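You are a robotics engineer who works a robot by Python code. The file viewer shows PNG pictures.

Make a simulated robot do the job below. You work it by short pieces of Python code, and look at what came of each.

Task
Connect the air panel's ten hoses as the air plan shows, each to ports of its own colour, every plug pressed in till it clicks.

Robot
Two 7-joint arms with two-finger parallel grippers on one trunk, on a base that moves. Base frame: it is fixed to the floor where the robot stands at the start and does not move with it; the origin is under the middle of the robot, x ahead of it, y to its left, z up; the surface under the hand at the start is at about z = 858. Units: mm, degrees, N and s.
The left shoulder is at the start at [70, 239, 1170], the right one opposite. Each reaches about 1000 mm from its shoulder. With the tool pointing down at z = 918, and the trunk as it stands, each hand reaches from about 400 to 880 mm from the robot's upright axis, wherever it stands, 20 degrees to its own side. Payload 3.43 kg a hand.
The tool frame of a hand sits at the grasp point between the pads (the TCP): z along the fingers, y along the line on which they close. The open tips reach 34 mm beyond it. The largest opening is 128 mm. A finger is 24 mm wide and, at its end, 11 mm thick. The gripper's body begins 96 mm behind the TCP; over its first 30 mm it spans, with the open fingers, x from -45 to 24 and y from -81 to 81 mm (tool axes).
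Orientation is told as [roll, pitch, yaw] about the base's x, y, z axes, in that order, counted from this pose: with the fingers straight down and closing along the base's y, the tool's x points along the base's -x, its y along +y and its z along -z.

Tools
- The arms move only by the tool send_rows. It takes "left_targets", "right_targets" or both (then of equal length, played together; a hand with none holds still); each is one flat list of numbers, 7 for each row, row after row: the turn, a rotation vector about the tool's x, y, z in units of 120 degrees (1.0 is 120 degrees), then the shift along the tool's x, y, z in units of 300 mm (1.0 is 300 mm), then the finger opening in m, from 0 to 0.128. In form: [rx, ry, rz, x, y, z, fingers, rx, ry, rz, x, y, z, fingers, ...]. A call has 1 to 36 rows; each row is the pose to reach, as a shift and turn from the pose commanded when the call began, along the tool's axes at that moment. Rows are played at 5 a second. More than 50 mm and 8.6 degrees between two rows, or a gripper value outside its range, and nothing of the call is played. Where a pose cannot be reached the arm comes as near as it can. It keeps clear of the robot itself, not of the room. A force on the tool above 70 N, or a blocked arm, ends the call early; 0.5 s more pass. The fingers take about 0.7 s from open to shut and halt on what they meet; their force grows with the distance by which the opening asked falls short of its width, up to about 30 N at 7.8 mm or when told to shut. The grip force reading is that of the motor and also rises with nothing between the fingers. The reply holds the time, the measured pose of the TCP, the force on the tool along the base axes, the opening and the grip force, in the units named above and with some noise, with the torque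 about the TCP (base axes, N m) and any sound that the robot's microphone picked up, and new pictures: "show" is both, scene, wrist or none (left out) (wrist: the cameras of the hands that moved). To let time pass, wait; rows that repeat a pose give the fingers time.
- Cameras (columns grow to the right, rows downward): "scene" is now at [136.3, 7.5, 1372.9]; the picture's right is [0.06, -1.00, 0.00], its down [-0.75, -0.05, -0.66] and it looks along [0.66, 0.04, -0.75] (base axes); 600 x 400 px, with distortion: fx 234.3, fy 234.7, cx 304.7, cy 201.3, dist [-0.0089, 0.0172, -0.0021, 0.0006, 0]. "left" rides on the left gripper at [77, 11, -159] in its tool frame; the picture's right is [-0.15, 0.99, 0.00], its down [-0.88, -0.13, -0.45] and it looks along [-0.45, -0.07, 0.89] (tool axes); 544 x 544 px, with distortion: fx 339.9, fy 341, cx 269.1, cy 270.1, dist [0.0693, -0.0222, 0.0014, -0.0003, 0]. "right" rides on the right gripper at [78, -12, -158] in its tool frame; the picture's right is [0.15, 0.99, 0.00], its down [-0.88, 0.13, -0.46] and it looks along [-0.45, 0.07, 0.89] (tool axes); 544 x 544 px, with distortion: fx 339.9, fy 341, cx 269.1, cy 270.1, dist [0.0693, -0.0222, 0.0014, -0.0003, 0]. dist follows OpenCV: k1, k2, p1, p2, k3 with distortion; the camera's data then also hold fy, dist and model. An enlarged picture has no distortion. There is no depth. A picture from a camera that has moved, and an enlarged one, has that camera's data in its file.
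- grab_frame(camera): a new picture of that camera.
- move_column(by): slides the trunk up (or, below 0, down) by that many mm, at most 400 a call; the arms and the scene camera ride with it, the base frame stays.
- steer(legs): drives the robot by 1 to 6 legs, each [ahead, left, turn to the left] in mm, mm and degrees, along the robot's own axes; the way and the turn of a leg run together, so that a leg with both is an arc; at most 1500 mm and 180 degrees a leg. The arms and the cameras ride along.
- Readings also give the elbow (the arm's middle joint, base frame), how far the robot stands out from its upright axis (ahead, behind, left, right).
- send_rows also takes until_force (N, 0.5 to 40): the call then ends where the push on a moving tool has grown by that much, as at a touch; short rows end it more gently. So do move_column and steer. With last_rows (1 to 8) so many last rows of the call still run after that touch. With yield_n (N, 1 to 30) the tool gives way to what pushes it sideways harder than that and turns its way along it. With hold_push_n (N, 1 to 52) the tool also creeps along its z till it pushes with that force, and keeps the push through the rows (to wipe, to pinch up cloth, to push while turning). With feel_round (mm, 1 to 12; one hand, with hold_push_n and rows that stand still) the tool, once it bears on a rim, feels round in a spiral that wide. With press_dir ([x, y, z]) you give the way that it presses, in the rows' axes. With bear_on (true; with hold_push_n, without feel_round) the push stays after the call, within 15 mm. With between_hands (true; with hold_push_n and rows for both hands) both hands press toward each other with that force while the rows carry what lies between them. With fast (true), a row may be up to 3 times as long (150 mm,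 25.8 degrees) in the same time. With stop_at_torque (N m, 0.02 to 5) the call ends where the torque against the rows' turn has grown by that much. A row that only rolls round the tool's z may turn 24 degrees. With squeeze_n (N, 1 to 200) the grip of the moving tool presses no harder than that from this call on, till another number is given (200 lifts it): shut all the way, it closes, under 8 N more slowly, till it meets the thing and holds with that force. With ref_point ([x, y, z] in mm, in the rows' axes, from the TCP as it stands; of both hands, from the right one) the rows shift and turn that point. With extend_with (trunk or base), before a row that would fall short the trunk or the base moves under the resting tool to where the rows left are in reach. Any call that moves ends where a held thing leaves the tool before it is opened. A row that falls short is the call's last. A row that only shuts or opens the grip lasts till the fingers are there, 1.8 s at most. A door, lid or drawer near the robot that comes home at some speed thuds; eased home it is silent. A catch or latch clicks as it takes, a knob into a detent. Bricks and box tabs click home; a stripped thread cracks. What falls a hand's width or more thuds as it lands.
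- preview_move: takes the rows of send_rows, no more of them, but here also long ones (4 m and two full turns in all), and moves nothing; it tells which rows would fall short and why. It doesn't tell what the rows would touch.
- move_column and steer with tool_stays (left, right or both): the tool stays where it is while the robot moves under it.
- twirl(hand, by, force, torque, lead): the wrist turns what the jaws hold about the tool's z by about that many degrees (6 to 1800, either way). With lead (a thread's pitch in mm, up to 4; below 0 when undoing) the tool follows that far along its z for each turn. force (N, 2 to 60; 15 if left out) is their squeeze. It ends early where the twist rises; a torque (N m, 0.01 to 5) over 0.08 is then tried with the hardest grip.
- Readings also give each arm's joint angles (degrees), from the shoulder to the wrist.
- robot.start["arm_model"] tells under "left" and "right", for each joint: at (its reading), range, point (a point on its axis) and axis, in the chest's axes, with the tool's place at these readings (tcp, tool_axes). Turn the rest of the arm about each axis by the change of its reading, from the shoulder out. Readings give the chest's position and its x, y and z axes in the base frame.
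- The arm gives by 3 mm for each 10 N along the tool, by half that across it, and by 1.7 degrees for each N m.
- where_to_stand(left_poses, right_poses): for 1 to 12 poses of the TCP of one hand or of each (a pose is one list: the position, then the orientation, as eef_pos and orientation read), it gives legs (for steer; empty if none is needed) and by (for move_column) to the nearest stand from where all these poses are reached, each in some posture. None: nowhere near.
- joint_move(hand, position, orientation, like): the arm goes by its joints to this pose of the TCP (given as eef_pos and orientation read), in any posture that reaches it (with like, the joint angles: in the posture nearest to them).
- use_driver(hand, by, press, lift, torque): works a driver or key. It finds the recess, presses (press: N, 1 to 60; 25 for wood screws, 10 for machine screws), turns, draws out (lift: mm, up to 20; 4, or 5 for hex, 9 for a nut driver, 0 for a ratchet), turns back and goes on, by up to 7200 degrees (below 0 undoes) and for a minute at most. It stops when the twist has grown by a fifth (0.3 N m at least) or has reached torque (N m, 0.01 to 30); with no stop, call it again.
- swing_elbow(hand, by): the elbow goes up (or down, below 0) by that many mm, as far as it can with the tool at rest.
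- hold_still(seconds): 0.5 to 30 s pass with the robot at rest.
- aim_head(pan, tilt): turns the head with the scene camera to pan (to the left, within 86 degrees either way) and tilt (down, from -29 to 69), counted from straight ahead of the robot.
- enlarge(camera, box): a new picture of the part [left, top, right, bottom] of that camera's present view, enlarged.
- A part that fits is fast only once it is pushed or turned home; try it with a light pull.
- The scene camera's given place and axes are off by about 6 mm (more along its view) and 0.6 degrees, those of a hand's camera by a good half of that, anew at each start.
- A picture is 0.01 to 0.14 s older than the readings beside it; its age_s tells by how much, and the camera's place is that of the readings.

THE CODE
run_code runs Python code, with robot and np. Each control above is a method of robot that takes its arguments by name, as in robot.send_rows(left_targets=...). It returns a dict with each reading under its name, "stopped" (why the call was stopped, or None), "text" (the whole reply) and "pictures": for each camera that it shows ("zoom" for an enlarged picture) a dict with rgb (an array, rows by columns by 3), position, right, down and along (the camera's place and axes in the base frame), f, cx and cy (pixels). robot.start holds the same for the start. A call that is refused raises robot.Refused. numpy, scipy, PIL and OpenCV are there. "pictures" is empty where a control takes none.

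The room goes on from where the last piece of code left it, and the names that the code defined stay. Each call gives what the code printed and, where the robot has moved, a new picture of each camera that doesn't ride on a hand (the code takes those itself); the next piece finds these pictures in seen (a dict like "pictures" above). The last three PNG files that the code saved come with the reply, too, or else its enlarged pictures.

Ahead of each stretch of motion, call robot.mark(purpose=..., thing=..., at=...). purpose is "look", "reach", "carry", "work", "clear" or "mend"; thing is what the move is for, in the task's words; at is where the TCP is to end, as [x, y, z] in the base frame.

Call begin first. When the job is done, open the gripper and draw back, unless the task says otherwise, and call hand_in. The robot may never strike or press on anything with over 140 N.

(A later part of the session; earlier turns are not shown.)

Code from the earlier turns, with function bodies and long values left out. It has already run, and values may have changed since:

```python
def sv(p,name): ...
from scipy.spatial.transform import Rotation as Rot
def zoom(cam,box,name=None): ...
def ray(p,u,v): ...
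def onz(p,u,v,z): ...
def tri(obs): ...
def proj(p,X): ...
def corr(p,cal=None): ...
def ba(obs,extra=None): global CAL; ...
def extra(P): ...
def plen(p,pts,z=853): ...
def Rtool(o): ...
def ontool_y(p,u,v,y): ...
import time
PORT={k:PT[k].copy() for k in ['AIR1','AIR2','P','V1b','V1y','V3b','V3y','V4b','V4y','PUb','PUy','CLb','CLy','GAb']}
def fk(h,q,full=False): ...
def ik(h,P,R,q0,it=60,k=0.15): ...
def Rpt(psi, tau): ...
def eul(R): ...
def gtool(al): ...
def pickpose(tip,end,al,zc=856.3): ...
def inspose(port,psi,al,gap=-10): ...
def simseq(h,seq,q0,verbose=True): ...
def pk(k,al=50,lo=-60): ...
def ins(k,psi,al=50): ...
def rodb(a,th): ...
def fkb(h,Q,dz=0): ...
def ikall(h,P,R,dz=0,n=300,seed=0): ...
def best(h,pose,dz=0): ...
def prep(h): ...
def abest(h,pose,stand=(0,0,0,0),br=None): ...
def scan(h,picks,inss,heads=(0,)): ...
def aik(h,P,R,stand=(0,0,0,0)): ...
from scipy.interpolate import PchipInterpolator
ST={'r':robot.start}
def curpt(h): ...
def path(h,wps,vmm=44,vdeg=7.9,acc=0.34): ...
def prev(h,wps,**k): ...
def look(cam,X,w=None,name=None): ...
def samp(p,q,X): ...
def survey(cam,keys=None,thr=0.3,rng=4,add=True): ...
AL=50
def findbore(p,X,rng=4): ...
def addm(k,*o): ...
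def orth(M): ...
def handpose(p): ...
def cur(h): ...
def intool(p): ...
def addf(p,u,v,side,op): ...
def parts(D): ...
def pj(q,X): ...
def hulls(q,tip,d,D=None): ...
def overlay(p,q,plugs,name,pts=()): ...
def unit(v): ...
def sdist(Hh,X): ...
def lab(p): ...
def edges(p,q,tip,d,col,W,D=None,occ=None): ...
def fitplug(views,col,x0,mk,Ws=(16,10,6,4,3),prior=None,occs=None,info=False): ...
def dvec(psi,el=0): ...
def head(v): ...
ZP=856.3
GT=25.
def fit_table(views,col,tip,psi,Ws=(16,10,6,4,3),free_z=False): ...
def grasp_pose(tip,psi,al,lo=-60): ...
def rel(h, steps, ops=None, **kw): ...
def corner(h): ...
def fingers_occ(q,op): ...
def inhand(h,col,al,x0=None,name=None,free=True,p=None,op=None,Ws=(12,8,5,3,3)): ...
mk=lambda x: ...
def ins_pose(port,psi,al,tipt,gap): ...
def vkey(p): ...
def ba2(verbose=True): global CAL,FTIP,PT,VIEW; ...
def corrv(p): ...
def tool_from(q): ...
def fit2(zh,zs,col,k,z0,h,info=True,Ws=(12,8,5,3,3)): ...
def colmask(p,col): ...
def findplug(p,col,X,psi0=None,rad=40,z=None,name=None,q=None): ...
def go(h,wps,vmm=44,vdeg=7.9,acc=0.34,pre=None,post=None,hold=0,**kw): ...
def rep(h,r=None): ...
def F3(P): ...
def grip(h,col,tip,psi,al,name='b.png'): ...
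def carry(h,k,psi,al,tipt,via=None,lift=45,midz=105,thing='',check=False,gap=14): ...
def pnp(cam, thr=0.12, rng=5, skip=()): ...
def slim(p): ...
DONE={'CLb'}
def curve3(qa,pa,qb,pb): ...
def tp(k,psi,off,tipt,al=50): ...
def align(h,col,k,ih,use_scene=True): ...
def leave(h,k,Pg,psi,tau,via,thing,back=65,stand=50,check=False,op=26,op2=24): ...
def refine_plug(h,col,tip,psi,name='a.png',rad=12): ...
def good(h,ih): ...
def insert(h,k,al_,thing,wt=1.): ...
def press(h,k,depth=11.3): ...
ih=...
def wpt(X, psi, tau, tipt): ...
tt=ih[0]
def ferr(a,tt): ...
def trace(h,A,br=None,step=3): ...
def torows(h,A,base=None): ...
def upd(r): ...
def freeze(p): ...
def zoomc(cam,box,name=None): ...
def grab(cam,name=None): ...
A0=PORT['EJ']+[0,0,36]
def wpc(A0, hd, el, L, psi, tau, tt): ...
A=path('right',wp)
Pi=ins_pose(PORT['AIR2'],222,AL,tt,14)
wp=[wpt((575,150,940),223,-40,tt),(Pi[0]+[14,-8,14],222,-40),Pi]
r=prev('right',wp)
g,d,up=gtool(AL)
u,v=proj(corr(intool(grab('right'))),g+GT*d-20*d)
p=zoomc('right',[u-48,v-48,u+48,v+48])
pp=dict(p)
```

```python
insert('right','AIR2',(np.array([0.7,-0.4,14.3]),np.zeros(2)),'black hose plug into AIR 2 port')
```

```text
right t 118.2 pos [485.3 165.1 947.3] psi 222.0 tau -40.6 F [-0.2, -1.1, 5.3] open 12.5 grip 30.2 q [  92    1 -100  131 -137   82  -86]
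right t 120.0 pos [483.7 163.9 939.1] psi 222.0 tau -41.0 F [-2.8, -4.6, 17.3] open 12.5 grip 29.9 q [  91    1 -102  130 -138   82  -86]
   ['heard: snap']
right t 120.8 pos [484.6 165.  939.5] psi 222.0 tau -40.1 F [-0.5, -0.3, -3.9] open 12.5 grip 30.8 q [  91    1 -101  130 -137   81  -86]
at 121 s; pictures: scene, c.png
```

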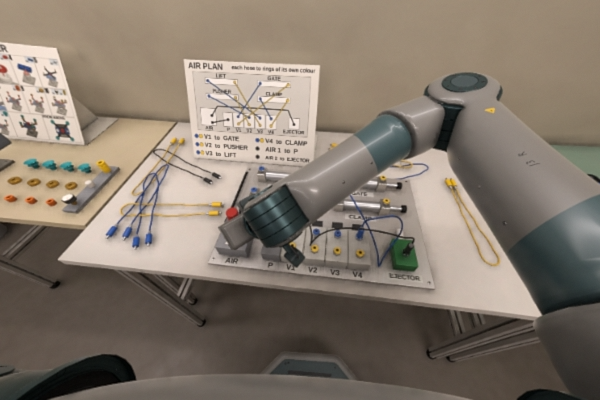

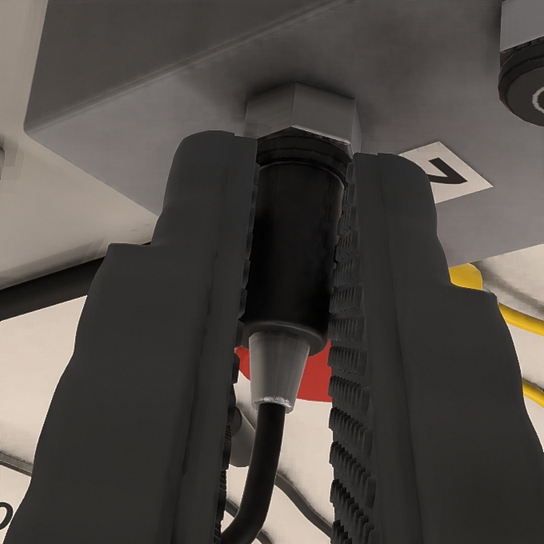

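```python
NS=22; SL=515/NS
def restrots(sgn):
    turn=np.zeros(NS+1); m=NS//2; turn[m-1:m+2]=[58,66,58]
    return Rot.from_rotvec(np.outer(np.radians(turn)*sgn,[0,0,1])).as_matrix()
PA=np.radians(-3.3); PC=np.array([[np.cos(PA),np.sin(PA),0],[-np.sin(PA),np.cos(PA),0],[0,0,1]])
def boxes():
    B=[((580,-12,854),(160,272,4)),((473,-24,873),(50,103,16)),((478,104,873),(50,24,16)),((496,197,876),(54,37,19)),((462,-207,871),(32,24,14)),((535,-26,868),(13,92,11))]
    for k in ['PUb','LIb','CLb','GAb']: c=PORT[k]; B.append(((c[0]-4.5,c[1]-85,873),(14,97,15)))
    return np.array([b[0] for b in B],float),np.array([b[1] for b in B],float)
BC,BH=boxes()
def sdf(X,done):
    D=(X[:,None]-BC)@PC.T; Q=np.abs(D)-BH; Qp=np.maximum(Q,0); d=np.linalg.norm(Qp,axis=2)+np.minimum(Q.max(2),0)
    n=np.where((Q.max(2)>0)[...,None],Qp,np.eye(3)[Q.argmax(2)])*np.sign(D); n=(n/(np.linalg.norm(n,axis=2,keepdims=True)+1e-9))@PC
    C=np.array([PORT[k]+[0,0,30 if k in done else -8] for k in PORT]+[[529,213,905]]); rad=np.array([7 if k in done else 9 for k in PORT]+[14])
    V=X[:,None]-C; V[...,2]=np.maximum(V[...,2],0); nv=np.linalg.norm(V,axis=2)+1e-9
    d=np.c_[d,nv-rad,np.where(X[:,0]>372+0.056*X[:,1],X[:,2]-849.3,99)]; n=np.concatenate([n,V/nv[...,None],np.tile([0,0,1.],(len(X),1,1))],1)
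    i=d.argmin(1); r=np.arange(len(X)); return d[r,i]-2.,n[r,i]
def skew(v): Z_=np.zeros(v.shape[:-1]); return np.stack([np.stack([Z_,-v[...,2],v[...,1]],-1),np.stack([v[...,2],Z_,-v[...,0]],-1),np.stack([-v[...,1],v[...,0],Z_],-1)],-2)
SUB=(np.arange(3)+1)/3
class Rod:
    # frames: x along the hose from plug 1 to plug 2, z = side that was up on the table
    def __init__(s,x0,R0,sgn,Lg=90,kt=.8,mu=.6,wp=150,M0=0.):
        s.rest=restrots(sgn); s.J=np.tile(np.eye(3),(NS+1,1,1)); s.k=Lg**3/SL; s.kt=kt; s.mu=mu; s.wp=wp; s.M0=M0; s.x0,s.R0=x0,R0; s.fk(); s.N=np.zeros(len(s.X))
    def fk(s):
        R=s.R0; s.R=[]; s.x=[s.x0]
        for j in range(NS+1):
            R=R@s.rest[j]@s.J[j]; s.R.append(R); s.x.append(s.x[-1]+R[:,0]*(SL if j<NS else 36))
        s.R=np.array(s.R); s.x=np.array(s.x); s.X=(s.x[:-1,None]+np.diff(s.x,axis=0)[:,None]*SUB[None,:,None]).reshape(-1,3)
    def step(s,x0,R0,end=None,done=(),it=10,freeroll=False):
        Xp=s.X.copy(); Jp=s.J.copy(); s.x0,s.R0=x0,R0; s.fk(); seg=np.repeat(np.arange(NS+1),3); msk=(np.arange(NS+1)[None]<=seg[:,None])
        w=np.r_[np.full(3*NS,SL/3),np.full(3,s.wp/3)]; Kd=np.array([s.kt,1,1])*s.k; n3=3*(NS+1)
        for _ in range(it):
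            Jx=(-skew(s.X[:,None]-s.x[None,:-1])*msk[...,None,None]).transpose(0,2,1,3).reshape(-1,3,n3)
            th=Rot.from_matrix(s.J).as_rotvec(); tq=Kd*th; Hd=np.full((NS+1,3),s.k*1.3)
            if s.M0:
                dv=Rot.from_matrix(Jp.transpose(0,2,1)@s.J).as_rotvec(); c=s.M0/np.sqrt(dv**2+1e-5); tq=tq+c*dv; Hd=Hd+c
            g=np.einsum('nij,nj->ni',s.R,tq).ravel()+w@Jx[:,2]; H=np.zeros((n3,n3))
            for j in range(NS+1): H[3*j:3*j+3,3*j:3*j+3]=s.R[j]@np.diag(Hd[j])@s.R[j].T
            d,n=sdf(s.X,done); d[-3:]-=5; act=d<0; act[:3]=False
            if end is not None: act[-6:]=False
            kc=25.
            Jf=Jx.reshape(-1,n3); H+=0.02*Jf.T@Jf
            if act.any():
                A=np.einsum('ni,nij->nj',n[act],Jx[act]); g+=kc*np.maximum(d[act],-6)@A; H+=kc*A.T@A
                Nf=np.minimum(-kc*d[act],150); T=np.eye(3)-n[act][:,:,None]*n[act][:,None]; dx=np.einsum('nij,nj->ni',T,(s.X-Xp)[act]); c=s.mu*Nf/np.sqrt((dx**2).sum(1)+.3)
                B=T@Jx[act]; g+=np.einsum('n,ni,nij->j',c,dx,B); Bf=(B*np.sqrt(c)[:,None,None]).reshape(-1,n3); H+=Bf.T@Bf
            if end is not None:
                Cj=np.vstack([Jx[3*NS-1],np.tile(np.eye(3),NS+1)*50]); e=np.r_[s.x[NS]-end[0],50*Rot.from_matrix(s.R[-1]@end[1].T).as_rotvec()]
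                if freeroll: Pm=np.vstack([np.eye(6)[:3],np.c_[np.zeros((2,3)),end[1][:,1:].T]]); e[3:]=50*np.cross(end[1][:,0],s.R[-1][:,0]); Cj=Pm@Cj; e=Pm@e
                dl=np.linalg.solve(np.block([[H,Cj.T],[Cj,-1e-4*np.eye(len(e))]]),-np.r_[g,e])[:n3]
            else: dl=np.linalg.solve(H,-g)
            mx=np.abs(Jf@dl).max(); dl*=min(1,12/(mx+1e-9))
            s.J=s.J@Rot.from_rotvec(np.einsum('nji,nj->ni',s.R,dl.reshape(-1,3))).as_matrix(); s.fk()
def pframe(tip,psi,el,first):   # el: 0 lying, -90 pin down
    d=dvec(psi,el); u=dvec(psi,el+90); x=-d if first else d
    return np.array(tip,float)-45*d,np.stack([x,np.cross(u,x),u],1)
def interp(W,ds=12,da=6):
    W=np.array(W,float); D=np.diff(W,axis=0); m=np.r_[0,np.cumsum(np.maximum(np.maximum(np.linalg.norm(D[:,:3],axis=1)/ds,np.abs(D[:,3:]).max(1)/da),.01))]
    return PchipInterpolator(m,W)(np.linspace(0,m[-1],int(m[-1])+2))
def sim1(rod,W,done):
    for a in interp(W): rod.step(*pframe(a[:3],a[3],a[4],True),done=done,it=6)
    rod.step(rod.x0,rod.R0,done=done,it=20)
def sim2(rod,W,done,settle=40):
    if not hasattr(rod,'roll'):
        e=pframe(W[0][:3],W[0][3],W[0][4],False); e0=(rod.x[NS].copy(),rod.R[-1].copy())
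        rv=Rot.align_vectors([e[1][:,0]],[e0[1][:,0]])[0].as_rotvec()
        for t in np.linspace(0,1,12)[1:]: rod.step(rod.x0,rod.R0,(e0[0]*(1-t)+e[0]*t,Rot.from_rotvec(rv*t).as_matrix()@e0[1]),done,it=6,freeroll=True)
        rod.roll=e[1].T@rod.R[-1]; rod.roll=Rot.from_rotvec([np.arctan2(rod.roll[2,1],rod.roll[1,1]),0,0]).as_matrix()
    for a in interp(W):
        e=pframe(a[:3],a[3],a[4],False); rod.step(rod.x0,rod.R0,(e[0],e[1]@rod.roll),done,it=6)
    for _ in range(settle//10): rod.step(rod.x0,rod.R0,(e[0],e[1]@rod.roll),done,it=10)
def pt(k,z=-9,dx=0,dy=0): return list(PORT[k]+[dx,dy,z])
def test(**kw):
    out=[]; hp=lambda r:np.round(r.x[NS//2])
    r=Rod(*pframe((678,-328,856.3),13,0,True),1,**kw)
    sim1(r,[[678,-328,856.3,13,0],[676,-330,900,13,-4],[645,-205,1000,-10,-45],pt('CLb',40)+[-39,-86],pt('CLb')+[-40,-90]],{'CLb'})
    out+=['free',np.round(r.x[-1]),round(head(r.R[-1][:,0])),hp(r)]
    sim2(r,[[676,-394,856.3,-56,0],[676,-394,900,-56,-4],[580,-250,1000,-50,-45],pt('V4b',44)+[-45,-86],pt('V4b',17)+[-45,-90]],{'CLb'}); out+=['left',hp(r)]
    sim2(r,[pt('V4b',17)+[-45,-90],[510,-150,985,-20,-80],[550,-245,1030,40,-50],[547,-277,996,85,-30],[527,-175,963,84,-42],pt('V4b',42,3,-18)+[81,-75],pt('V4b',13)+[80,-90]],{'CLb'}); out+=['80',hp(r)]
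    sim2(r,[pt('V4b',13)+[80,-90],pt('V4b',75,-45,-15)+[108,-90],pt('V4b',22)+[125,-90]],{'CLb'}); out+=['125',hp(r)]
    print(kw,*out)
print('seen: free (670,-386) -56 hairpin ~(480,-200); left (460,80,905); 80 (405,-135,865); 125 (425,-145,862)')
t=time.time()
for Lg in (70,100,130): test(Lg=Lg)
print(time.time()-t)
```

```text
seen: free (670,-386) -56 hairpin ~(480,-200); left (460,80,905); 80 (405,-135,865); 125 (425,-145,862)
{'Lg': 70} free [ 701. -364.  855.] 1 [ 469. -234.  870.] left [ 504. -249.  857.] 80 [ 515. -236.  857.] 125 [ 516. -240.  857.]
{'Lg': 100} free [ 681. -375.  855.] -44 [ 463. -217.  907.] left [ 450. -157.  855.] 80 [ 432. -195.  886.] 125 [ 450. -196.  887.]
{'Lg': 130} free [ 655. -332.  854.] -49 [ 442. -147.  863.] left [ 514.   99. 1085.] 80 [ 633. -216. 1118.] 125 [ 648. -222. 1103.]
6.777251482009888
at 121 s; pictures: none, as the robot has not moved
```

```python
import os,copy,multiprocessing as mp
print(os.cpu_count())
QS=slim(corr(grab('scene')))
SEEN=[(403,241),(281,244),(375,270),(378,263),(491,271),(425,133),(311,262),(355,183),(312,222),(312,223),(311,245)]
def full(kw):
    H=[]; hp=lambda r:H.append(r.x[NS//2].copy())
    r=Rod(*pframe((678,-328,856.3),13,0,True),1,**kw); D={'CLb'}
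    sim1(r,[[678,-328,856.3,13,0],[676,-330,900,13,-4],[645,-205,1000,-10,-45],pt('CLb',40)+[-39,-86],pt('CLb')+[-40,-90]],D); hp(r); f1=r.x[-1].copy()
    sim2(r,[[676,-394,856.3,-56,0],[676,-394,900,-56,-4],[585,-245,990,-50,-45],pt('V4b',44)+[-45,-86],pt('V4b',17)+[-45,-90]],D); hp(r)
    sim2(r,[pt('V4b',17)+[-45,-90],[510,-150,985,-20,-80],[552,-244,1030,40,-50],[547,-277,996,85,-30],[527,-175,963,84,-42],pt('V4b',42,3,-18)+[81,-75],pt('V4b',13)+[80,-90]],D); hp(r)
    sim2(r,[pt('V4b',13)+[80,-90],pt('V4b',75,-45,-15)+[108,-90],pt('V4b',22)+[125,-90]],D); hp(r)
    r=Rod(*pframe((833,-372,856.3),55,0,True),1,**kw); D={'CLb','V4b','EJ'}
    sim1(r,[[833,-372,856.3,55,0],[833,-372,900,55,-4],[650,-318,965,-3,-45],pt('EJ',44)+[-57,-86],pt('EJ')+[-60,-90]],D); hp(r); f2=r.x[-1].copy()
    sim2(r,[[737,-462,856.3,-24,0],[737,-462,900,-24,-3],[735,-370,1055,15,-23],[730,-185,1150,85,-45],[680,20,1090,155,-67]],D); hp(r)
    sim2(r,[[680,20,1090,155,-67],[590,138,1000,198,-82],pt('AIR2',42,8,-3)+[213,-88],pt('AIR2',14)+[215,-90]],D); hp(r)
    sim2(r,[pt('AIR2',14)+[215,-90],[520,165,985,203,-85],[590,70,1130,150,-60],[650,-20,1170,90,-38]],D); hp(r)
    cw=lambda hd,el,L,psi,tau:list(A0+L*dvec(hd,el)+45*dvec(psi,tau-50))+[psi,tau-50]
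    sim2(r,[[650,-20,1170,90,-38],cw(12,28,415,55,30),cw(5,16,440,45,35),cw(32,16,420,75,25),cw(58,14,385,115,8)],D); hp(r)
    sim2(r,[cw(58,14,385,115,8),cw(53,22,400,165,-14),cw(54,20,395,215,-30),cw(58,9,368,222,-38)],D); hp(r)
    sim2(r,[cw(58,9,368,222,-38),[575,150,940,223,-90],pt('AIR2',28,14,-8)+[222,-90],pt('AIR2')+[222,-90]],D); hp(r)
    e=np.linalg.norm(proj(QS,np.array(H))-SEEN,axis=1)
    return np.minimum(e,50).mean(),np.round(e).astype(int),np.round(f1[:2]),np.round(f2[:2])
rng=np.random.default_rng(1); RES=[]
t=time.time()
while time.time()-t<100:
    kw=dict(Lg=round(rng.uniform(85,125)),kt=round(rng.uniform(.3,1.1),2),mu=round(rng.uniform(.15,.9),2),wp=round(rng.uniform(60,400)),M0=round(rng.choice([0,0,1500,4000])))
    RES.append((*full(kw),kw))
RES.sort(key=lambda r:r[0]); print(len(RES))
for r in RES[:8]: print(r)
```

```text
2
15
(np.float64(24.904991576147868), array([36, 96,  5, 44, 76,  8,  5, 15, 37,  8, 16]), array([ 655., -331.]), array([ 589., -337.]), {'Lg': 112, 'kt': 0.93, 'mu': 0.29, 'wp': 333, 'M0': 4000})
(np.float64(25.17130392823258), array([  7, 101,   1,  19,  32,  28,   6,  79,  78,  10,  24]), array([ 679., -376.]), array([ 761., -392.]), {'Lg': 105, 'kt': 1.06, 'mu': 0.26, 'wp': 383, 'M0': 0})
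(np.float64(26.095639050067657), array([ 9, 95, 23, 41, 27, 12,  5, 40, 83,  9, 21]), array([ 686., -371.]), array([ 765., -386.]), {'Lg': 105, 'kt': 0.71, 'mu': 0.71, 'wp': 110, 'M0': 1500})
(np.float64(27.410583274137238), array([  9, 108,   0,  19,  52,  34,   4,  74,  72,  11,  24]), array([ 680., -375.]), array([ 816., -397.]), {'Lg': 102, 'kt': 0.96, 'mu': 0.46, 'wp': 247, 'M0': 0})
(np.float64(29.09228785919319), array([  7, 109,   1,  25,  58,  84,   6,  91,  88,   8,  22]), array([ 675., -370.]), array([ 840., -404.]), {'Lg': 110, 'kt': 0.92, 'mu': 0.61, 'wp': 372, 'M0': 0})
(np.float64(32.964660776060875), array([ 28,  95, 122, 129,  35,  18,   6, 112, 100,   5,  20]), array([ 667., -347.]), array([ 642., -359.]), {'Lg': 119, 'kt': 0.77, 'mu': 0.35, 'wp': 346, 'M0': 1500})
(np.float64(34.071523688891965), array([ 19, 114, 139, 143,  26,  62,   8, 114,  83,   4,  18]), array([ 675., -364.]), array([ 759., -387.]), {'Lg': 124, 'kt': 1.07, 'mu': 0.69, 'wp': 244, 'M0': 0})
(np.float64(36.350397099722734), array([ 35,  95, 109, 117,  78,  30,   6, 102,  97,   7,  22]), array([ 661., -329.]), array([ 583., -329.]), {'Lg': 114, 'kt': 0.97, 'mu': 0.36, 'wp': 133, 'M0': 1500})
at 121 s; pictures: none, as the robot has not moved
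```

```python
ENS=[dict(Lg=105,kt=1.0,mu=.27,wp=350,M0=0),dict(Lg=111,kt=.9,mu=.3,wp=330,M0=3000),dict(Lg=103,kt=.72,mu=.55,wp=200,M0=1200)]
HOSE=dict(yD=((749,-406),(749,-421),2,'right'),yC=((882,-32),(910,-39),75,'right'),bC=((757,-97),(792,-72),88,'right'),bA=((456,426),(446,453),200,'left'),bB=((470,497),(471,543),180,'left'),
          yA=((601,270),(571,269),276,'left'),yB=((917,548),(917,516),-5,'left'),kA=((710,312),(686,332),243,'left'))
def psis(h,k):
    if h=='right':
        return {'V4y':[-80,-45,85],'V1y':[-80,-45],'V3y':[-80,-45,60],'V1b':[-70,-10],'CLy':[-70,10,100],'GAb':[-70,140,210],'GAy':[-70,100,180],'LIy':[-70,200]}[k]
    if k in('V3b','V2b'): return [0,50,95]
    if k[0]=='V' or k in('P','AIR1'): return [30,90]
    if k=='GAy': return [70,130]
    return [70,140,210]
def legpath(tip,psi,k,psi2,mid):
    tip=np.array(tip,float); m=(tip+PORT[k])/2
    return [[*tip,psi,0],[tip[0],tip[1],tip[2]+45,psi,-4],[m[0],m[1],mid,(psi+psi2)/2,-45],pt(k,44)+[psi2+np.clip((psi-psi2)*.025,-3,3),-86],pt(k,14)+[psi2,-90]]
def clear(r,keys):
    out={}
    for k in keys:
        V=r.X[:-3]-PORT[k]; m=(V[:,2]>-14)&(V[:,2]<90)
        out[k]=float(np.hypot(V[m,0],V[m,1]).min()) if m.any() else 200.
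    return out
def explore(hose,pa,pb,ens=(0,1),mids=(1010,1150)):
    L_,R_,ps0,h=HOSE[hose]; out=[]
    for first,sg in (('L',1),('R',-1)):
        t0=np.r_[L_ if first=='L' else R_,ZP]
        for k1,k2 in ((pa,pb),(pb,pa)):
            if np.linalg.norm(PORT[k1][:2]-(t0-45*dvec(ps0))[:2])>(560 if hose=='yB' else 470): continue
            for p1 in psis(h,k1):
                rods=[]
                for e in ens:
                    r=Rod(*pframe(t0,ps0,0,True),sg,**ENS[e]); D=DONE|{k1}; sim1(r,legpath(t0,ps0,k1,p1,1020)+[pt(k1)+[p1,-90]],D); rods.append(r)
                fr=[(r.x[-1]+9*r.R[-1][:,0],head(r.R[-1][:,0])) for r in rods]
                lo=-110 if h=='right' else -40
                for p2 in psis(h,k2):
                    for mid in mids:
                        cl=[];hp=[];own=[]
                        for r0,(ft,fp) in zip(rods,fr):
                            r=copy.deepcopy(r0); fp=(fp-lo)%360+lo; sim2(r,legpath(ft,fp,k2,p2,mid),D,settle=20)
                            V=r.X[:-12]-PORT[k2]; m=(V[:,2]>-14)&(V[:,2]<30); own.append(np.hypot(V[m,0],V[m,1]).min() if m.any() else 99)
                            sim2(r,[pt(k2,14)+[p2,-90],pt(k2)+[p2,-90]],D,settle=20)
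                            cl.append(clear(r,[k for k in PORT if k not in DONE|{k1,k2}])); hp.append(np.round(r.x[NS//2]))
                        out.append(dict(hose=hose,first=first,k1=k1,k2=k2,p1=p1,p2=p2,mid=mid,free=[(np.round(a),round(b)) for a,b in fr],own=min(own),hp=hp,cl={k:min(c[k] for c in cl) for k in cl[0]}))
    return out
import pickle,subprocess,sys
JOBS=[('yD','V4y','CLy'),('bC','V1b','GAb'),('yC','V1y','GAy'),('bA','V2b','PUb'),('bB','V3b','LIb'),('yA','V3y','LIy'),('yA','V2y','PUy'),('yB','V3y','LIy'),('yB','V2y','PUy'),('kA','AIR1','P'),('bB','V2b','PUb'),('bA','V3b','LIb')]
EXP={}
t=time.time(); EXP[JOBS[0]]=explore(*JOBS[0]); print(time.time()-t,len(EXP[JOBS[0]]))
def show(o,pend=None):
    c=sorted((v,k) for k,v in o['cl'].items() if pend is None or k in pend)[:3]
    print(o['hose'],o['first'],o['k1'],o['p1'],'->',o['k2'],o['p2'],o['mid'],'own %.0f'%o['own'],'free',[(a.astype(int).tolist(),b) for a,b in o['free']],'hp',[a.astype(int).tolist() for a in o['hp']],[(k,round(v)) for v,k in c])
for o in sorted(EXP[JOBS[0]],key=lambda o:-min(min(o['cl'].values()),o['own']*1.5))[:10]: show(o)
```

```text
154.47615718841553 72
yD L V4y 85 -> CLy 100 1150 own 160 free [([709, -415, 852], -41), ([688, -393, 852], -31)] hp [[437, -305, 879], [436, -320, 917]] [('V3y', 56), ('V3b', 72), ('GAy', 90)]
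yD L V4y 85 -> CLy 100 1010 own 160 free [([709, -415, 852], -41), ([688, -393, 852], -31)] hp [[437, -305, 879], [435, -320, 917]] [('V3y', 56), ('V3b', 72), ('GAy', 90)]
yD L V4y 85 -> CLy 10 1010 own 136 free [([709, -415, 852], -41), ([688, -393, 852], -31)] hp [[434, -287, 862], [425, -305, 901]] [('V3y', 55), ('V3b', 72), ('GAy', 90)]
yD L V4y 85 -> CLy 10 1150 own 136 free [([709, -415, 852], -41), ([688, -393, 852], -31)] hp [[434, -287, 862], [425, -306, 905]] [('V3y', 55), ('V3b', 72), ('GAy', 90)]
yD L V4y 85 -> CLy -70 1150 own 120 free [([709, -415, 852], -41), ([688, -393, 852], -31)] hp [[441, -275, 860], [430, -281, 878]] [('V3y', 55), ('V3b', 72), ('GAy', 90)]
yD L V4y 85 -> CLy -70 1010 own 120 free [([709, -415, 852], -41), ([688, -393, 852], -31)] hp [[441, -275, 860], [431, -274, 871]] [('V3y', 55), ('V3b', 72), ('GAy', 90)]
yD R V4y 85 -> CLy -70 1150 own 99 free [([673, -346, 852], -29), ([669, -339, 852], -24)] hp [[463, -287, 862], [433, -294, 915]] [('V3y', 55), ('V3b', 71), ('GAy', 90)]
yD L V4y -45 -> CLy 100 1150 own 99 free [([670, -392, 852], -39), ([611, -341, 853], -35)] hp [[421, -297, 891], [418, -318, 951]] [('V3y', 55), ('V3b', 72), ('GAy', 90)]
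yD R V4y 85 -> CLy 100 1010 own 99 free [([673, -346, 852], -29), ([669, -339, 852], -24)] hp [[424, -300, 902], [419, -314, 958]] [('V3y', 55), ('V3b', 72), ('GAy', 90)]
yD R V4y 85 -> CLy 10 1010 own 99 free [([673, -346, 852], -29), ([669, -339, 852], -24)] hp [[447, -295, 884], [422, -302, 934]] [('V3y', 55), ('V3b', 71), ('GAy', 90)]
at 121 s; pictures: none, as the robot has not moved
```

```python
def worker(js):
    for j in js:
        o=explore(*JOBS[j]); pickle.dump(o,open(f'exp{j}.tmp','wb')); os.rename(f'exp{j}.tmp',f'exp{j}.pkl')
ctx=mp.get_context('fork')
PROCS=[ctx.Process(target=worker,args=(js,)) for js in ([1,3,5,7,9,11],[2,4,6,8,10])]
for p_ in PROCS: p_.start()
time.sleep(240); print([f for f in os.listdir('.') if f.startswith('exp')],os.environ.get('OMP_NUM_THREADS'),os.environ.get('OPENBLAS_NUM_THREADS'))
```

```text
['exp2.pkl', 'exp1.pkl', 'exp4.pkl'] 1 1
at 121 s; pictures: none, as the robot has not moved
```

```python
time.sleep(280); print([f for f in os.listdir('.') if f.startswith('exp')])
```

```text
['exp8.pkl', 'exp2.pkl', 'exp1.pkl', 'exp10.pkl', 'exp5.pkl', 'exp7.pkl', 'exp4.pkl', 'exp6.pkl', 'exp3.pkl']
at 121 s; pictures: none, as the robot has not moved
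```

```python
t=time.time()
while any(p_.is_alive() for p_ in PROCS) and time.time()-t<285: time.sleep(5)
print([f for f in os.listdir('.') if f.startswith('exp')])
```

```text
['exp8.pkl', 'exp9.pkl', 'exp2.pkl', 'exp1.pkl', 'exp10.pkl', 'exp5.pkl', 'exp7.pkl', 'exp4.pkl', 'exp6.pkl', 'exp3.pkl', 'exp11.pkl']
at 121 s; pictures: none, as the robot has not moved
```

```python
for j in range(1,12): EXP[JOBS[j]]=pickle.load(open(f'exp{j}.pkl','rb'))
def pickable(o,done):
    pen=0
    for X,ps in o['free']:
        if X[2]>858: pen+=25
        Q=np.abs((X-BC[0])@PC.T)[:2]-BH[0][:2]
        if Q.max()<25: pen+=10
        for k in list(done)+['knob']:
            V=(PORT[k] if k!='knob' else np.array([529,213,0]))-(X-25*dvec(ps)); a,l=V[:2]@dvec(ps)[:2],abs(V[:2]@dvec(ps+90)[:2])
            if (-(185 if k!='knob' else 140)<a<-95 and l<90) or (-95<=a<20 and l<35): pen+=8
    return pen
from functools import lru_cache
def bestopt(job,done,top=1):
    pend=[k for k in PORT if k not in done and k not in job[1:]]; sc=[]
    for o in EXP[job]:
        v=min([o['cl'][k] for k in pend]+[o['own']*1.5,45])-pickable(o,set(done)|{o['k1']})
        ps0=HOSE[o['hose']][2]; v-=(abs(o['p1']-ps0)+abs(o['p2']-o['free'][0][1]))/200+(o['mid']>1100)*.5
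        sc.append((v,o))
    sc.sort(key=lambda s:-s[0]); return sc[:top]
@lru_cache(None)
def plan(jobs,done):
    if not jobs: return 0,()
    best=(-1e9,())
    for j in jobs:
        hs={x[0] for x in jobs}
        if j[0]=='bA' and 'bB' in hs or j[0] in('yA','yB') and hs&{'bA','bB'} or j[0]=='yC' and 'bC' in hs: continue
        v=bestopt(j,done)[0][0]; rest=plan(tuple(x for x in jobs if x!=j),done|frozenset(j[1:])); s=-(45-v)**2/10+rest[0]
        if s>best[0]: best=(s,((j,round(v)),)+rest[1])
    return best
for bl in ((3,4),(10,11)):
    for ye in ((5,8),(6,7)):
        r=plan(tuple(JOBS[i] for i in (0,1,2,9)+bl+ye),frozenset(DONE)); print(round(r[0]),[(j[0],j[1],v) for j,v in r[1]])
        if bl==(3,4) and ye==(5,8) or r[0]>BEST[0]: BEST=r
done=set(DONE)
for j,v in BEST[1]:
    for v,o in bestopt(j,done,3): print(round(v),end=' '); show(o,[k for k in PORT if k not in done])
    done|=set(j[1:])
```

```text
-127 [('yD', 'V4y', 45), ('kA', 'AIR1', 35), ('bB', 'V3b', 19), ('bA', 'V2b', 34), ('bC', 'V1b', 44), ('yA', 'V3y', 26), ('yB', 'V2y', 44), ('yC', 'V1y', 44)]
-197 [('yD', 'V4y', 45), ('kA', 'AIR1', 35), ('bB', 'V3b', 19), ('bA', 'V2b', 34), ('yA', 'V2y', 12), ('bC', 'V1b', 44), ('yC', 'V1y', 44), ('yB', 'V3y', 45)]
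-75 [('yD', 'V4y', 45), ('kA', 'AIR1', 35), ('bB', 'V2b', 32), ('bA', 'V3b', 35), ('bC', 'V1b', 44), ('yA', 'V3y', 26), ('yB', 'V2y', 44), ('yC', 'V1y', 44)]
-145 [('yD', 'V4y', 45), ('kA', 'AIR1', 35), ('bB', 'V2b', 32), ('bA', 'V3b', 35), ('yA', 'V2y', 12), ('bC', 'V1b', 44), ('yC', 'V1y', 44), ('yB', 'V3y', 45)]
45 yD R CLy 10 -> V4y -45 1010 own 82 free [([755, -396, 852], -31), ([738, -374, 852], -30)] hp [[419, -305, 901], [402, -222, 858]] [('V3y', 52), ('V3b', 69), ('GAy', 93)]
45 yD L CLy -70 -> V4y -45 1010 own 47 free [([743, -445, 852], -43), ([706, -398, 852], -48)] hp [[427, -318, 906], [435, -163, 842]] [('V3y', 52), ('V3b', 69), ('GAy', 93)]
45 yD R V4y -45 -> CLy -70 1010 own 99 free [([703, -359, 852], -32), ([677, -349, 852], -36)] hp [[449, -312, 883], [427, -309, 983]] [('V3y', 55), ('V3b', 71), ('GAy', 90)]
35 kA L AIR1 90 -> P 30 1150 own 152 free [([618, 376, 852], 99), ([580, 323, 854], 116)] hp [[282, 94, 871], [290, 51, 898]] [('V1y', 37), ('V1b', 54), ('V2y', 84)]
33 kA R AIR1 90 -> P 30 1150 own 69 free [([793, 133, 852], -21), ([603, 219, 833], 113)] hp [[344, 138, 817], [264, 96, 925]] [('V1y', 46), ('V1b', 54), ('V2y', 98)]
31 kA L P 30 -> AIR1 30 1150 own 99 free [([660, 364, 852], 94), ([624, 322, 853], 97)] hp [[298, 42, 888], [303, 16, 973]] [('V1y', 33), ('V1b', 54), ('V2y', 81)]
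32 bB R PUb 70 -> V2b 50 1150 own 135 free [([497, 480, 852], 111), ([524, 416, 852], 108)] hp [[684, -2, 859], [702, -20, 900]] [('LIy', 33), ('GAb', 36), ('PUy', 41)]
30 bB R PUb 70 -> V2b 95 1150 own 127 free [([497, 480, 852], 111), ([524, 416, 852], 108)] hp [[680, 3, 858], [703, -14, 895]] [('LIy', 32), ('PUy', 40), ('GAb', 45)]
18 bB L PUb 140 -> V2b 95 1010 own 99 free [([495, 519, 852], 124), ([535, 450, 852], 136)] hp [[434, 164, 860], [719, -11, 990]] [('V1b', 18), ('V1y', 25), ('V2y', 43)]
35 bA R LIb 210 -> V3b 95 1150 own 99 free [([505, 400, 852], 152), ([554, 365, 852], 156)] hp [[552, 102, 853], [719, -49, 1015]] [('GAb', 36), ('V3y', 46), ('V1b', 51)]
30 bA L LIb 210 -> V3b 50 1010 own 145 free [([461, 458, 852], 144), ([515, 417, 852], 158)] hp [[552, 109, 859], [561, 106, 870]] [('V1b', 31), ('PUy', 39), ('V3y', 46)]
30 bA L LIb 210 -> V3b 50 1150 own 145 free [([461, 458, 852], 144), ([515, 417, 852], 158)] hp [[552, 109, 859], [538, 129, 897]] [('V1b', 31), ('V3y', 46), ('PUy', 47)]
44 bC L GAb 140 -> V1b -10 1010 own 99 free [([817, -44, 852], 71), ([807, -22, 853], 75)] hp [[507, -162, 993], [508, -162, 995]] [('V1y', 46), ('V2y', 48), ('V3y', 66)]
38 bC L GAb 140 -> V1b -70 1010 own 99 free [([817, -44, 852], 71), ([807, -22, 853], 75)] hp [[508, -157, 1022], [505, -160, 987]] [('V2y', 39), ('V1y', 44), ('V3y', 59)]
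36 bC L V1b -10 -> GAb -70 1010 own 139 free [([814, -110, 853], 13), ([808, -109, 852], 11)] hp [[519, -128, 880], [508, -130, 893]] [('V1y', 47), ('V2y', 55), ('V3y', 63)]
26 yA R V3y 90 -> LIy 140 1010 own 91 free [([845, 186, 852], 26), ([614, 170, 841], 99)] hp [[619, 11, 849], [631, -147, 1033]] [('V2y', 51), ('PUy', 61), ('V1y', 101)]
25 yA R V3y 90 -> LIy 70 1150 own 99 free [([845, 186, 852], 26), ([614, 170, 841], 99)] hp [[624, -38, 855], [622, -128, 1050]] [('PUy', 51), ('V2y', 51), ('V1y', 102)]
25 yA R V3y 90 -> LIy 210 1010 own 99 free [([845, 186, 852], 26), ([614, 170, 841], 99)] hp [[641, -124, 882], [628, -126, 1070]] [('V2y', 53), ('GAy', 76), ('PUy', 81)]
44 yB L PUy 210 -> V2y 90 1010 own 99 free [([844, 393, 852], 63), ([822, 381, 852], 74)] hp [[592, -164, 954], [590, -135, 1061]] [('V1y', 52), ('GAy', 98)]
43 yB L PUy 210 -> V2y 90 1150 own 99 free [([844, 393, 852], 63), ([822, 381, 852], 74)] hp [[592, -164, 954], [592, -161, 1001]] [('V1y', 52), ('GAy', 98)]
36 yB L PUy 70 -> V2y 90 1150 own 98 free [([807, 375, 852], 54), ([771, 348, 851], 59)] hp [[495, -121, 889], [603, -164, 969]] [('V1y', 52), ('GAy', 92)]
44 yC L GAy 100 -> V1y -45 1010 own 156 free [([919, -37, 852], 59), ([906, -45, 852], 67)] hp [[627, -11, 866], [618, -22, 883]] []
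44 yC R GAy 100 -> V1y -45 1010 own 155 free [([879, -34, 852], 65), ([864, -51, 852], 63)] hp [[657, 13, 876], [667, 30, 918]] []
44 yC L GAy 100 -> V1y -80 1010 own 156 free [([919, -37, 852], 59), ([906, -45, 852], 67)] hp [[627, -14, 865], [602, -35, 876]] []
at 121 s; pictures: none, as the robot has not moved
```

```python
zq=zoomc('scene',[410,160,510,226]); q=corr(zq); YD=[]
for a,b in [((218,100),(251,160)),((247,101),(279,162))]:
    A_,B_=onz(q,*a,ZP),onz(q,*b,ZP); ps_=head(A_-B_)
    x=fitplug([(zq,q)],'y',np.r_[(B_+45*dvec(ps_))[:2],ps_],lambda x:(np.r_[x[:2],ZP],dvec(x[2])),(6,4,3,3),info=True); YD.append((np.r_[x[:2],ZP],dvec(x[2]))); print(x)
overlay(zq,q,YD,'a.png')
M=colmask(zq,'y')
for v in (175,190,205,220,240,260):
    u=np.flatnonzero(M[v]); gs=np.split(u,np.flatnonzero(np.diff(u)>2)+1); print(v,[onz(q,g_.mean(),v,854).round(1).tolist() for g_ in gs])
```

```text
fit n [[14, 62, 8]] inl 1.00
[ 749.7 -406.7    2. ]
  fit n [[14, 51, 8]] inl 0.96
[ 749.3 -421.8    0.1]
175 [[703.2, -410.4, 854.0], [703.9, -424.5, 854.0]]
190 [[692.7, -410.6, 854.0], [693.4, -424.2, 854.0]]
205 [[682.3, -409.7, 854.0], [683.1, -423.8, 854.0]]
220 [[672.2, -409.2, 854.0], [673.0, -422.8, 854.0]]
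240 [[659.0, -408.9, 854.0], [659.8, -422.6, 854.0]]
260 [[646.2, -409.6, 854.0], [647.0, -423.9, 854.0]]
at 121 s; pictures: a.png
```

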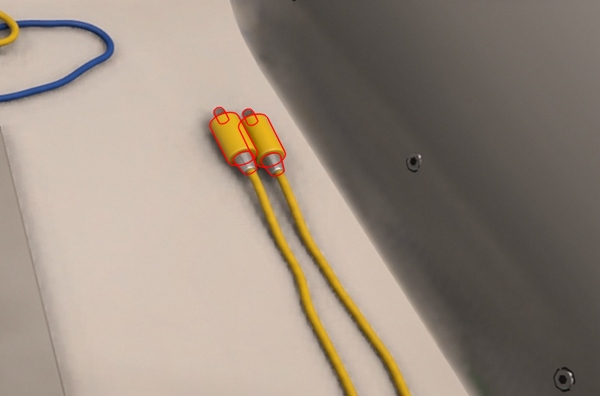

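```python
tip,psi=YD[0][0],2.
Pg,psi,tau=grasp_pose(tip,psi,AL,lo=-150); n=dvec(psi+90); Pl=Pg-32*dvec(psi)+10.3*n
wp=leave('right','AIR2',Pl,psi,tau,[(np.array([500,20,1075.]),175,-20),(np.array([610,-240,1060.]),75,22)],'yellow hose plug (V4 to CLAMP)',stand=35)
zh=look('right',tip-45*dvec(psi)-7*n,150,'a.png'); q=corr(zh); M=colmask(zh,'y')
zp=ZP+0.5*(cur('right')[0][2]-ST['r']['right_eef_pos'][2])
for v in range(330,540,30):
    u=np.flatnonzero(M[v]); gs=np.split(u,np.flatnonzero(np.diff(u)>2)+1); print(v,[onz(q,g_.mean(),v,zp-1).round(1).tolist() for g_ in gs if len(g_)])
grab('right','b.png'); zw=zoomc('scene',[225,180,425,290],'c.png')
```

```text
34 rows: every row is in reach
right t 129.5 pos [ 675.  -400.3  916.6] psi 1.9 tau 50.2 F [-0.1, 0.7, 0.4] open 25.3 grip 0.0 q [  69   75  -84  126 -149   54   68]
   err [ 1.  -1.3  0.3]
330 [[692.0, -409.2, 854.7]]
360 [[685.7, -409.3, 854.7]]
390 [[679.5, -409.5, 854.7]]
420 [[673.4, -409.8, 854.7], [675.3, -421.6, 854.7]]
450 [[667.4, -409.9, 854.7], [669.4, -422.4, 854.7]]
480 [[661.6, -410.3, 854.7], [663.6, -423.1, 854.7]]
510 [[655.9, -410.6, 854.7], [657.9, -423.6, 854.7]]
at 129 s; pictures: scene, a.png, b.png, c.png
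```

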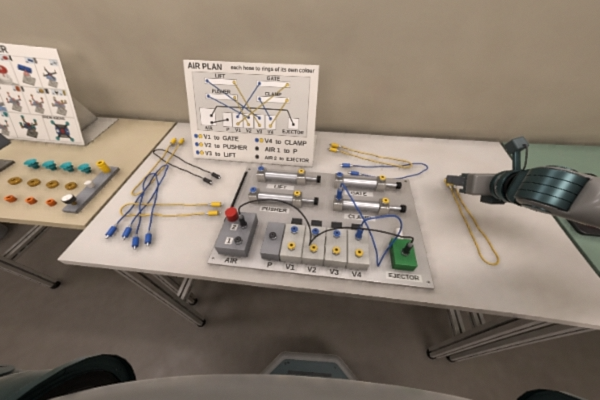

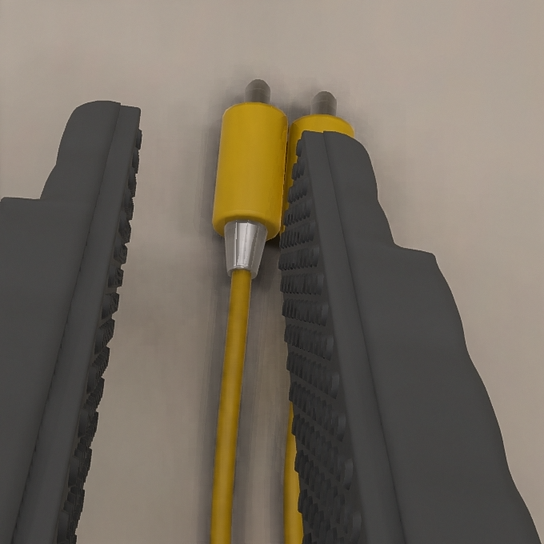

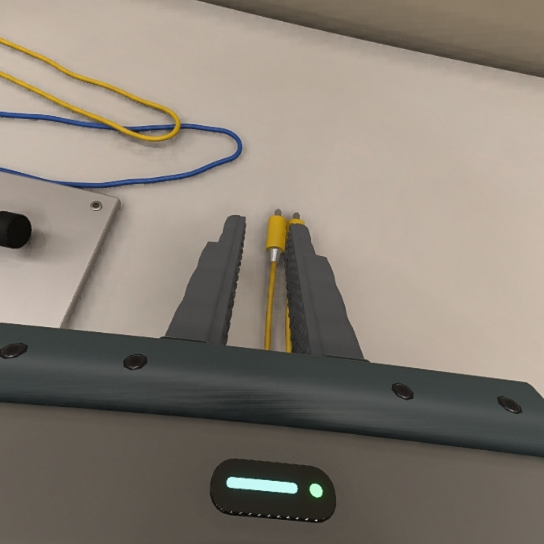

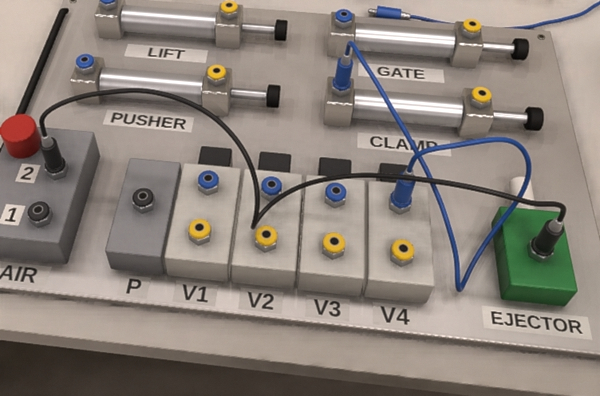

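```python
C=corner('right'); P0,psi0,tau0=curpt('right'); print(C)
tgt=np.array([692.5,-398.4,zp-7+1.2]); dP=tgt-C; Pb=P0+dP
r=go('right',[(Pb+[0,0,14],psi0,50),(Pb,psi0,50),(Pb+[0,8,0],psi0,50),(Pb+[0,21,0],psi0,50),(Pb+[2,12,0],psi0,50)],vmm=6,acc=.5,until_force=8)
tip2,psi2,el=refine_plug('right','y',tip+[0,22,0],5,rad=14)
print(corner('right'))
```

```text
[ 693.5 -399.6  885.6]
right t 132.7 pos [ 675.9 -386.5  882. ] psi 1.9 tau 50.1 F [-0.9, 0.9, 1.5] open 25.2 grip 0.1 q [  64   72  -84  125 -156   54   72]
   err [-0.2  0.7  1.1]
  fit n [[19, 63, 14]] inl 0.99
  plug tip [ 744.9 -371.4  856.3] psi 11.4 score 359
  refined [ 745.6 -371.3   11.4] z 855.3 free fit z 855.5 el 0.3
[ 694.3 -386.1  851. ]
at 133 s; pictures: scene, a.png
```

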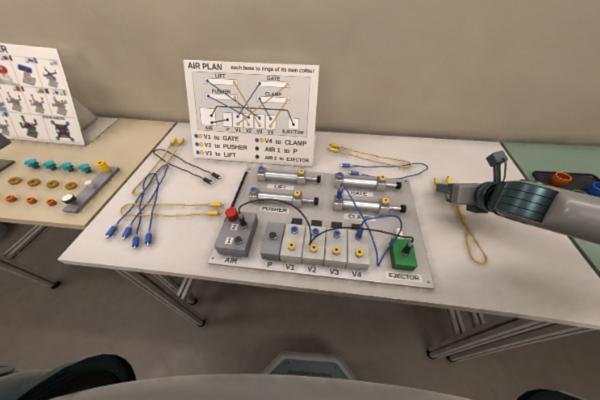

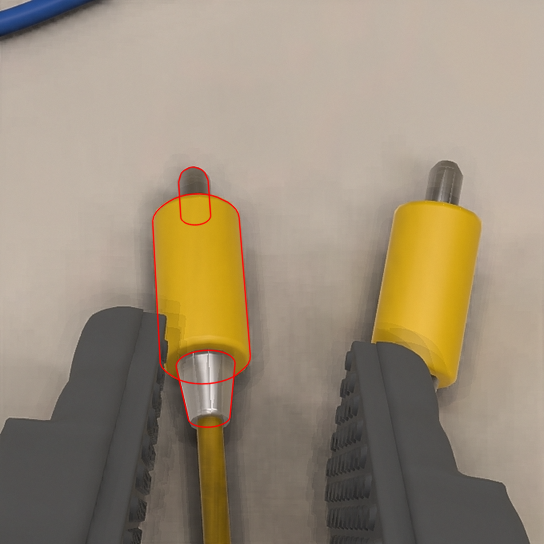

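```python
Pg,psi,tau=grasp_pose(tip2,psi2,AL,lo=-150)
robot.mark(purpose='reach',thing='yellow hose plug (V4 to CLAMP)',at=F3(Pg))
go('right',[(Pg-25*dvec(psi)+[0,0,1.5],psi-1,tau),(Pg+[0,0,0],psi,tau)],vmm=12,post=0)
ih=inhand('right','y',AL,name='c.png')
if good('right',ih):
    P0,psi0,tau0=curpt('right'); tt=ih[0]
    wp=carry('right','V4y',95,AL,tt,via=[wpt((590,-260,1015),50,5,tt),wpt((462,-125,990),88,-28,tt)],thing='yellow hose plug to V4 yellow port')
    off=align('right','y','V4y',ih)
```

```text
right t 135.2 pos [ 702.1 -380.4  882. ] psi 11.6 tau 50.0 F [-1.8, 0.1, 5.3] open 1.9 grip 30.1 q [  70   72  -89  118 -147   42   60]
   err [-1.  -0.5  1.7]
  fit n [[0, 0, 0]] inl 1.00
  in hand: along 6.00 side 0.00 up 0.00 yaw 0.00 pitch 0.00 tip [12.52  0.   53.89]
at 135 s; pictures: scene, c.png
```

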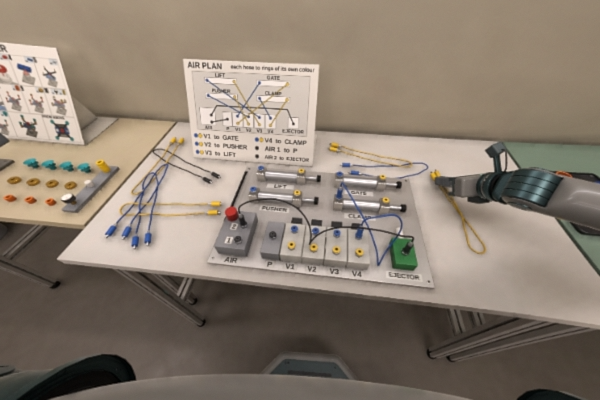

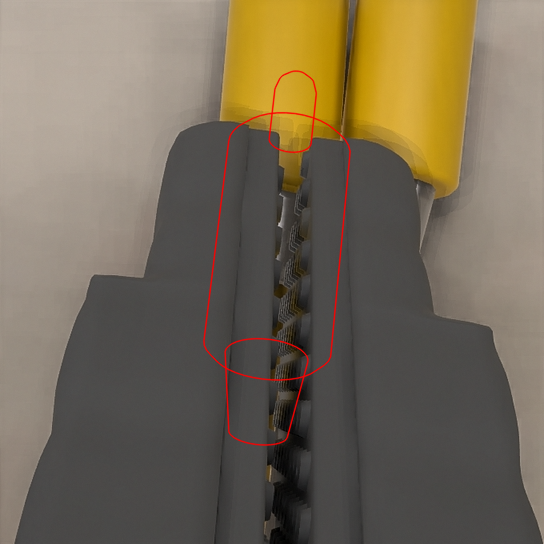

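```python
P0,psi0,tau0=curpt('right'); n=dvec(psi0+90)
robot.mark(purpose='mend',thing='yellow plug drawn clear of its neighbour',at=F3(P0+38*n))
go('right',[(P0+[0,0,7],psi0,tau0),(P0+20*n+[0,0,8],psi0,tau0),(P0+38*n+[0,0,3],psi0,tau0)],vmm=12,acc=.5)
zh=look('right',corner('right')+15*dvec(psi0),200,'a.png'); zq=zoomc('scene',[405,150,505,216],'b.png')
```

```text
right t 136.5 pos [ 695.9 -341.7  884.2] psi 11.6 tau 49.9 F [0.5, 0.0, -0.1] open 1.8 grip 29.7 q [  69   69  -87  122 -150   48   64]
   err [ 1.3  1.5 -0.8]
at 137 s; pictures: scene, a.png, b.png
```

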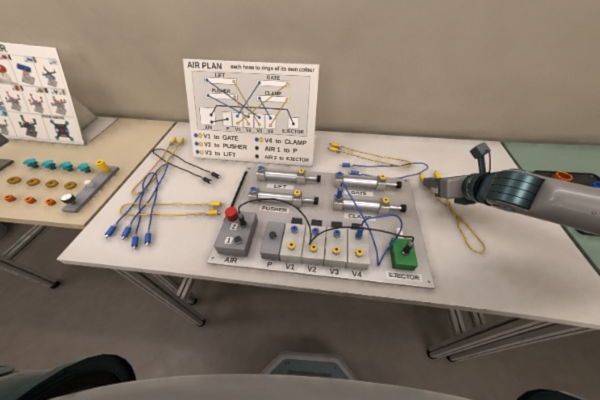

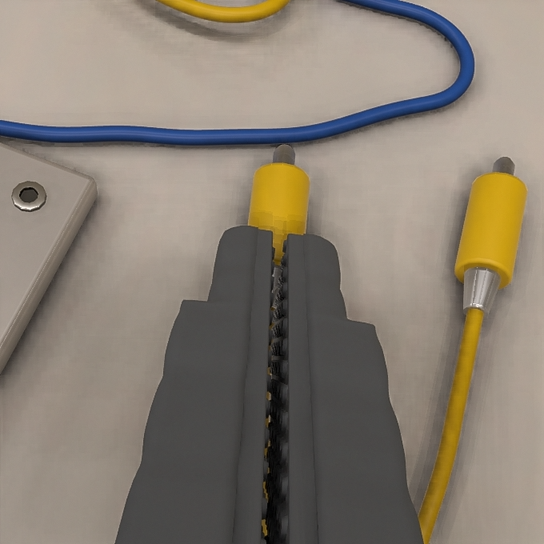

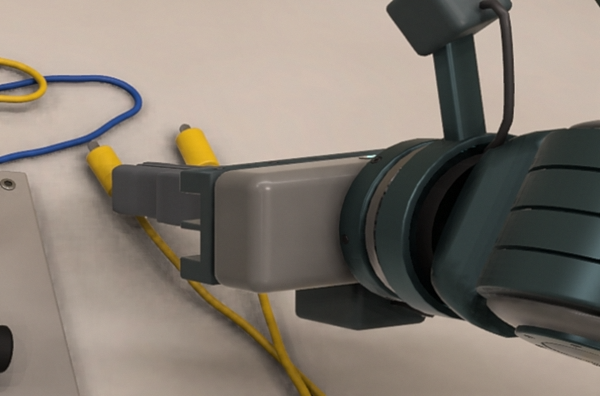

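```python
P0,psi0,tau0=curpt('right'); tipg=corner('right')+56*dvec(psi0); tipg[2]=ZP
Pg,psi,tau=grasp_pose(tipg,psi0,AL,lo=-150)
robot.mark(purpose='reach',thing='yellow hose plug (V4 to CLAMP)',at=F3(Pg))
go('right',[(P0+[0,0,14],psi0,tau0),(Pg+[0,0,22],psi,tau)],vmm=15,acc=.5,pre=25)
tip2,psi2,el=refine_plug('right','y',tipg,psi0,rad=20)
zq=zoomc('scene',[400,170,520,270],'b.png')
```

```text
right t 139.0 pos [ 726.5 -335.5  902.6] psi 11.7 tau 49.8 F [0.2, 0.1, -0.1] open 24.7 grip 0.0 q [  73   66  -88  118 -145   48   60]
   err [ 0.4 -0.1 -0.7]
  fit n [[20, 73, 15]] inl 0.96
  plug tip [ 761.2 -323.7  856.3] psi 21.5 score 364
  refined [ 761.5 -323.7   21.5] z 855.6 free fit z 854.9 el 2.8
at 139 s; pictures: scene, a.png, b.png
```

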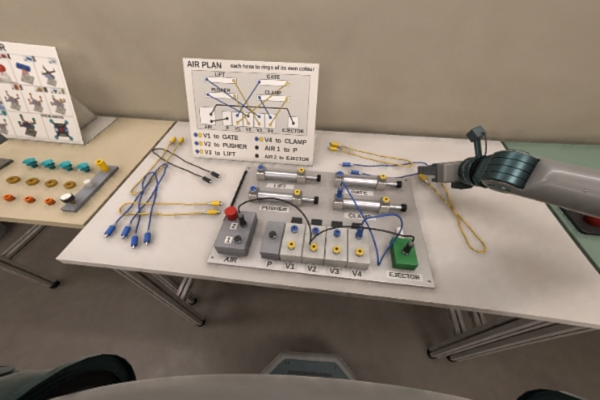

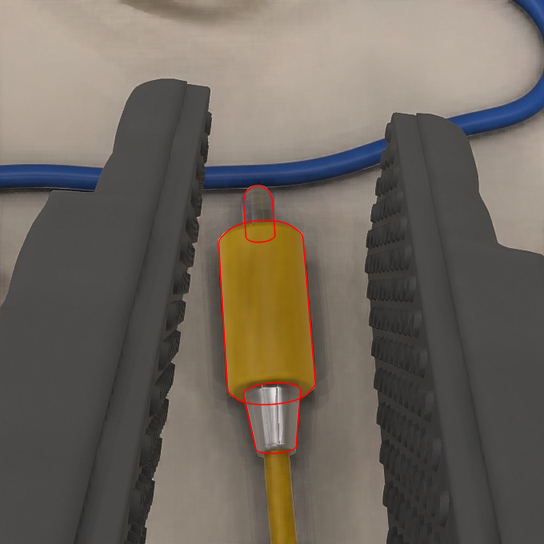

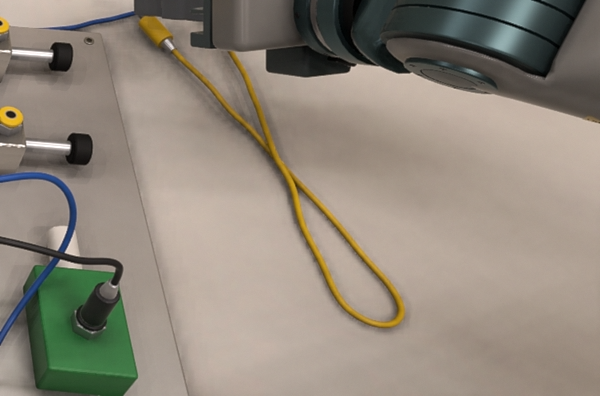

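```python
ih=grip('right','y',tip2,psi2,AL,name='c.png')
if good('right',ih):
    P0,psi0,tau0=curpt('right'); tt=ih[0]
    wp=carry('right','V4y',95,AL,tt,via=[wpt((600,-230,1025),58,5,tt),wpt((462,-120,995),89,-28,tt)],thing='yellow hose plug to V4 yellow port')
    off=align('right','y','V4y',ih)
```

```text
right t 140.7 pos [ 722.6 -341.1  881.5] psi 21.3 tau 50.2 F [-0.3, -0.6, 0.7] open 12.6 grip 30.2 q [  73   68  -91  114 -138   36   47]
   err [ 1.5 -1.5  1.2]
  fit n [[21, 12, 16]] inl 0.91
  in hand: along 0.43 side 0.40 up 0.33 yaw 0.84 pitch 1.83 tip [ 9.19  0.4  49.41]
19 rows: every row is in reach
right t 142.7 pos [ 660.5 -293.5 1037.3] psi 39.3 tau 23.0 F [0.8, -0.6, -0.5] open 0.0 grip 24.1 q [100  61 -89 114 -88  74  14]
   ['stopped in row 8 (right hand): the held thing left the tool; the commanded pose is now the measured one']
   err [ 218.5 -218.6   77.8]
  pnp right 3 ['CLy', 'GAb', 'GAy'] [-3.3   0.66  0.82 -0.06 -0.02 -0.3 ] worst 3.7
  pnp scene 16  [-0.67  0.01  0.22 -0.01  0.01 -0.  ] worst 1.0
  fit n [[0, 0, 0], [0, 0, 0]] inl 1.00
  offset: model [ 234.5  -175.16   93.85] [40.53 32.32]  fit [ 234.5  -175.16   93.85] [40.53 32.32] along view 0.00
at 143 s; pictures: scene, c.png, a.png, b.png
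```

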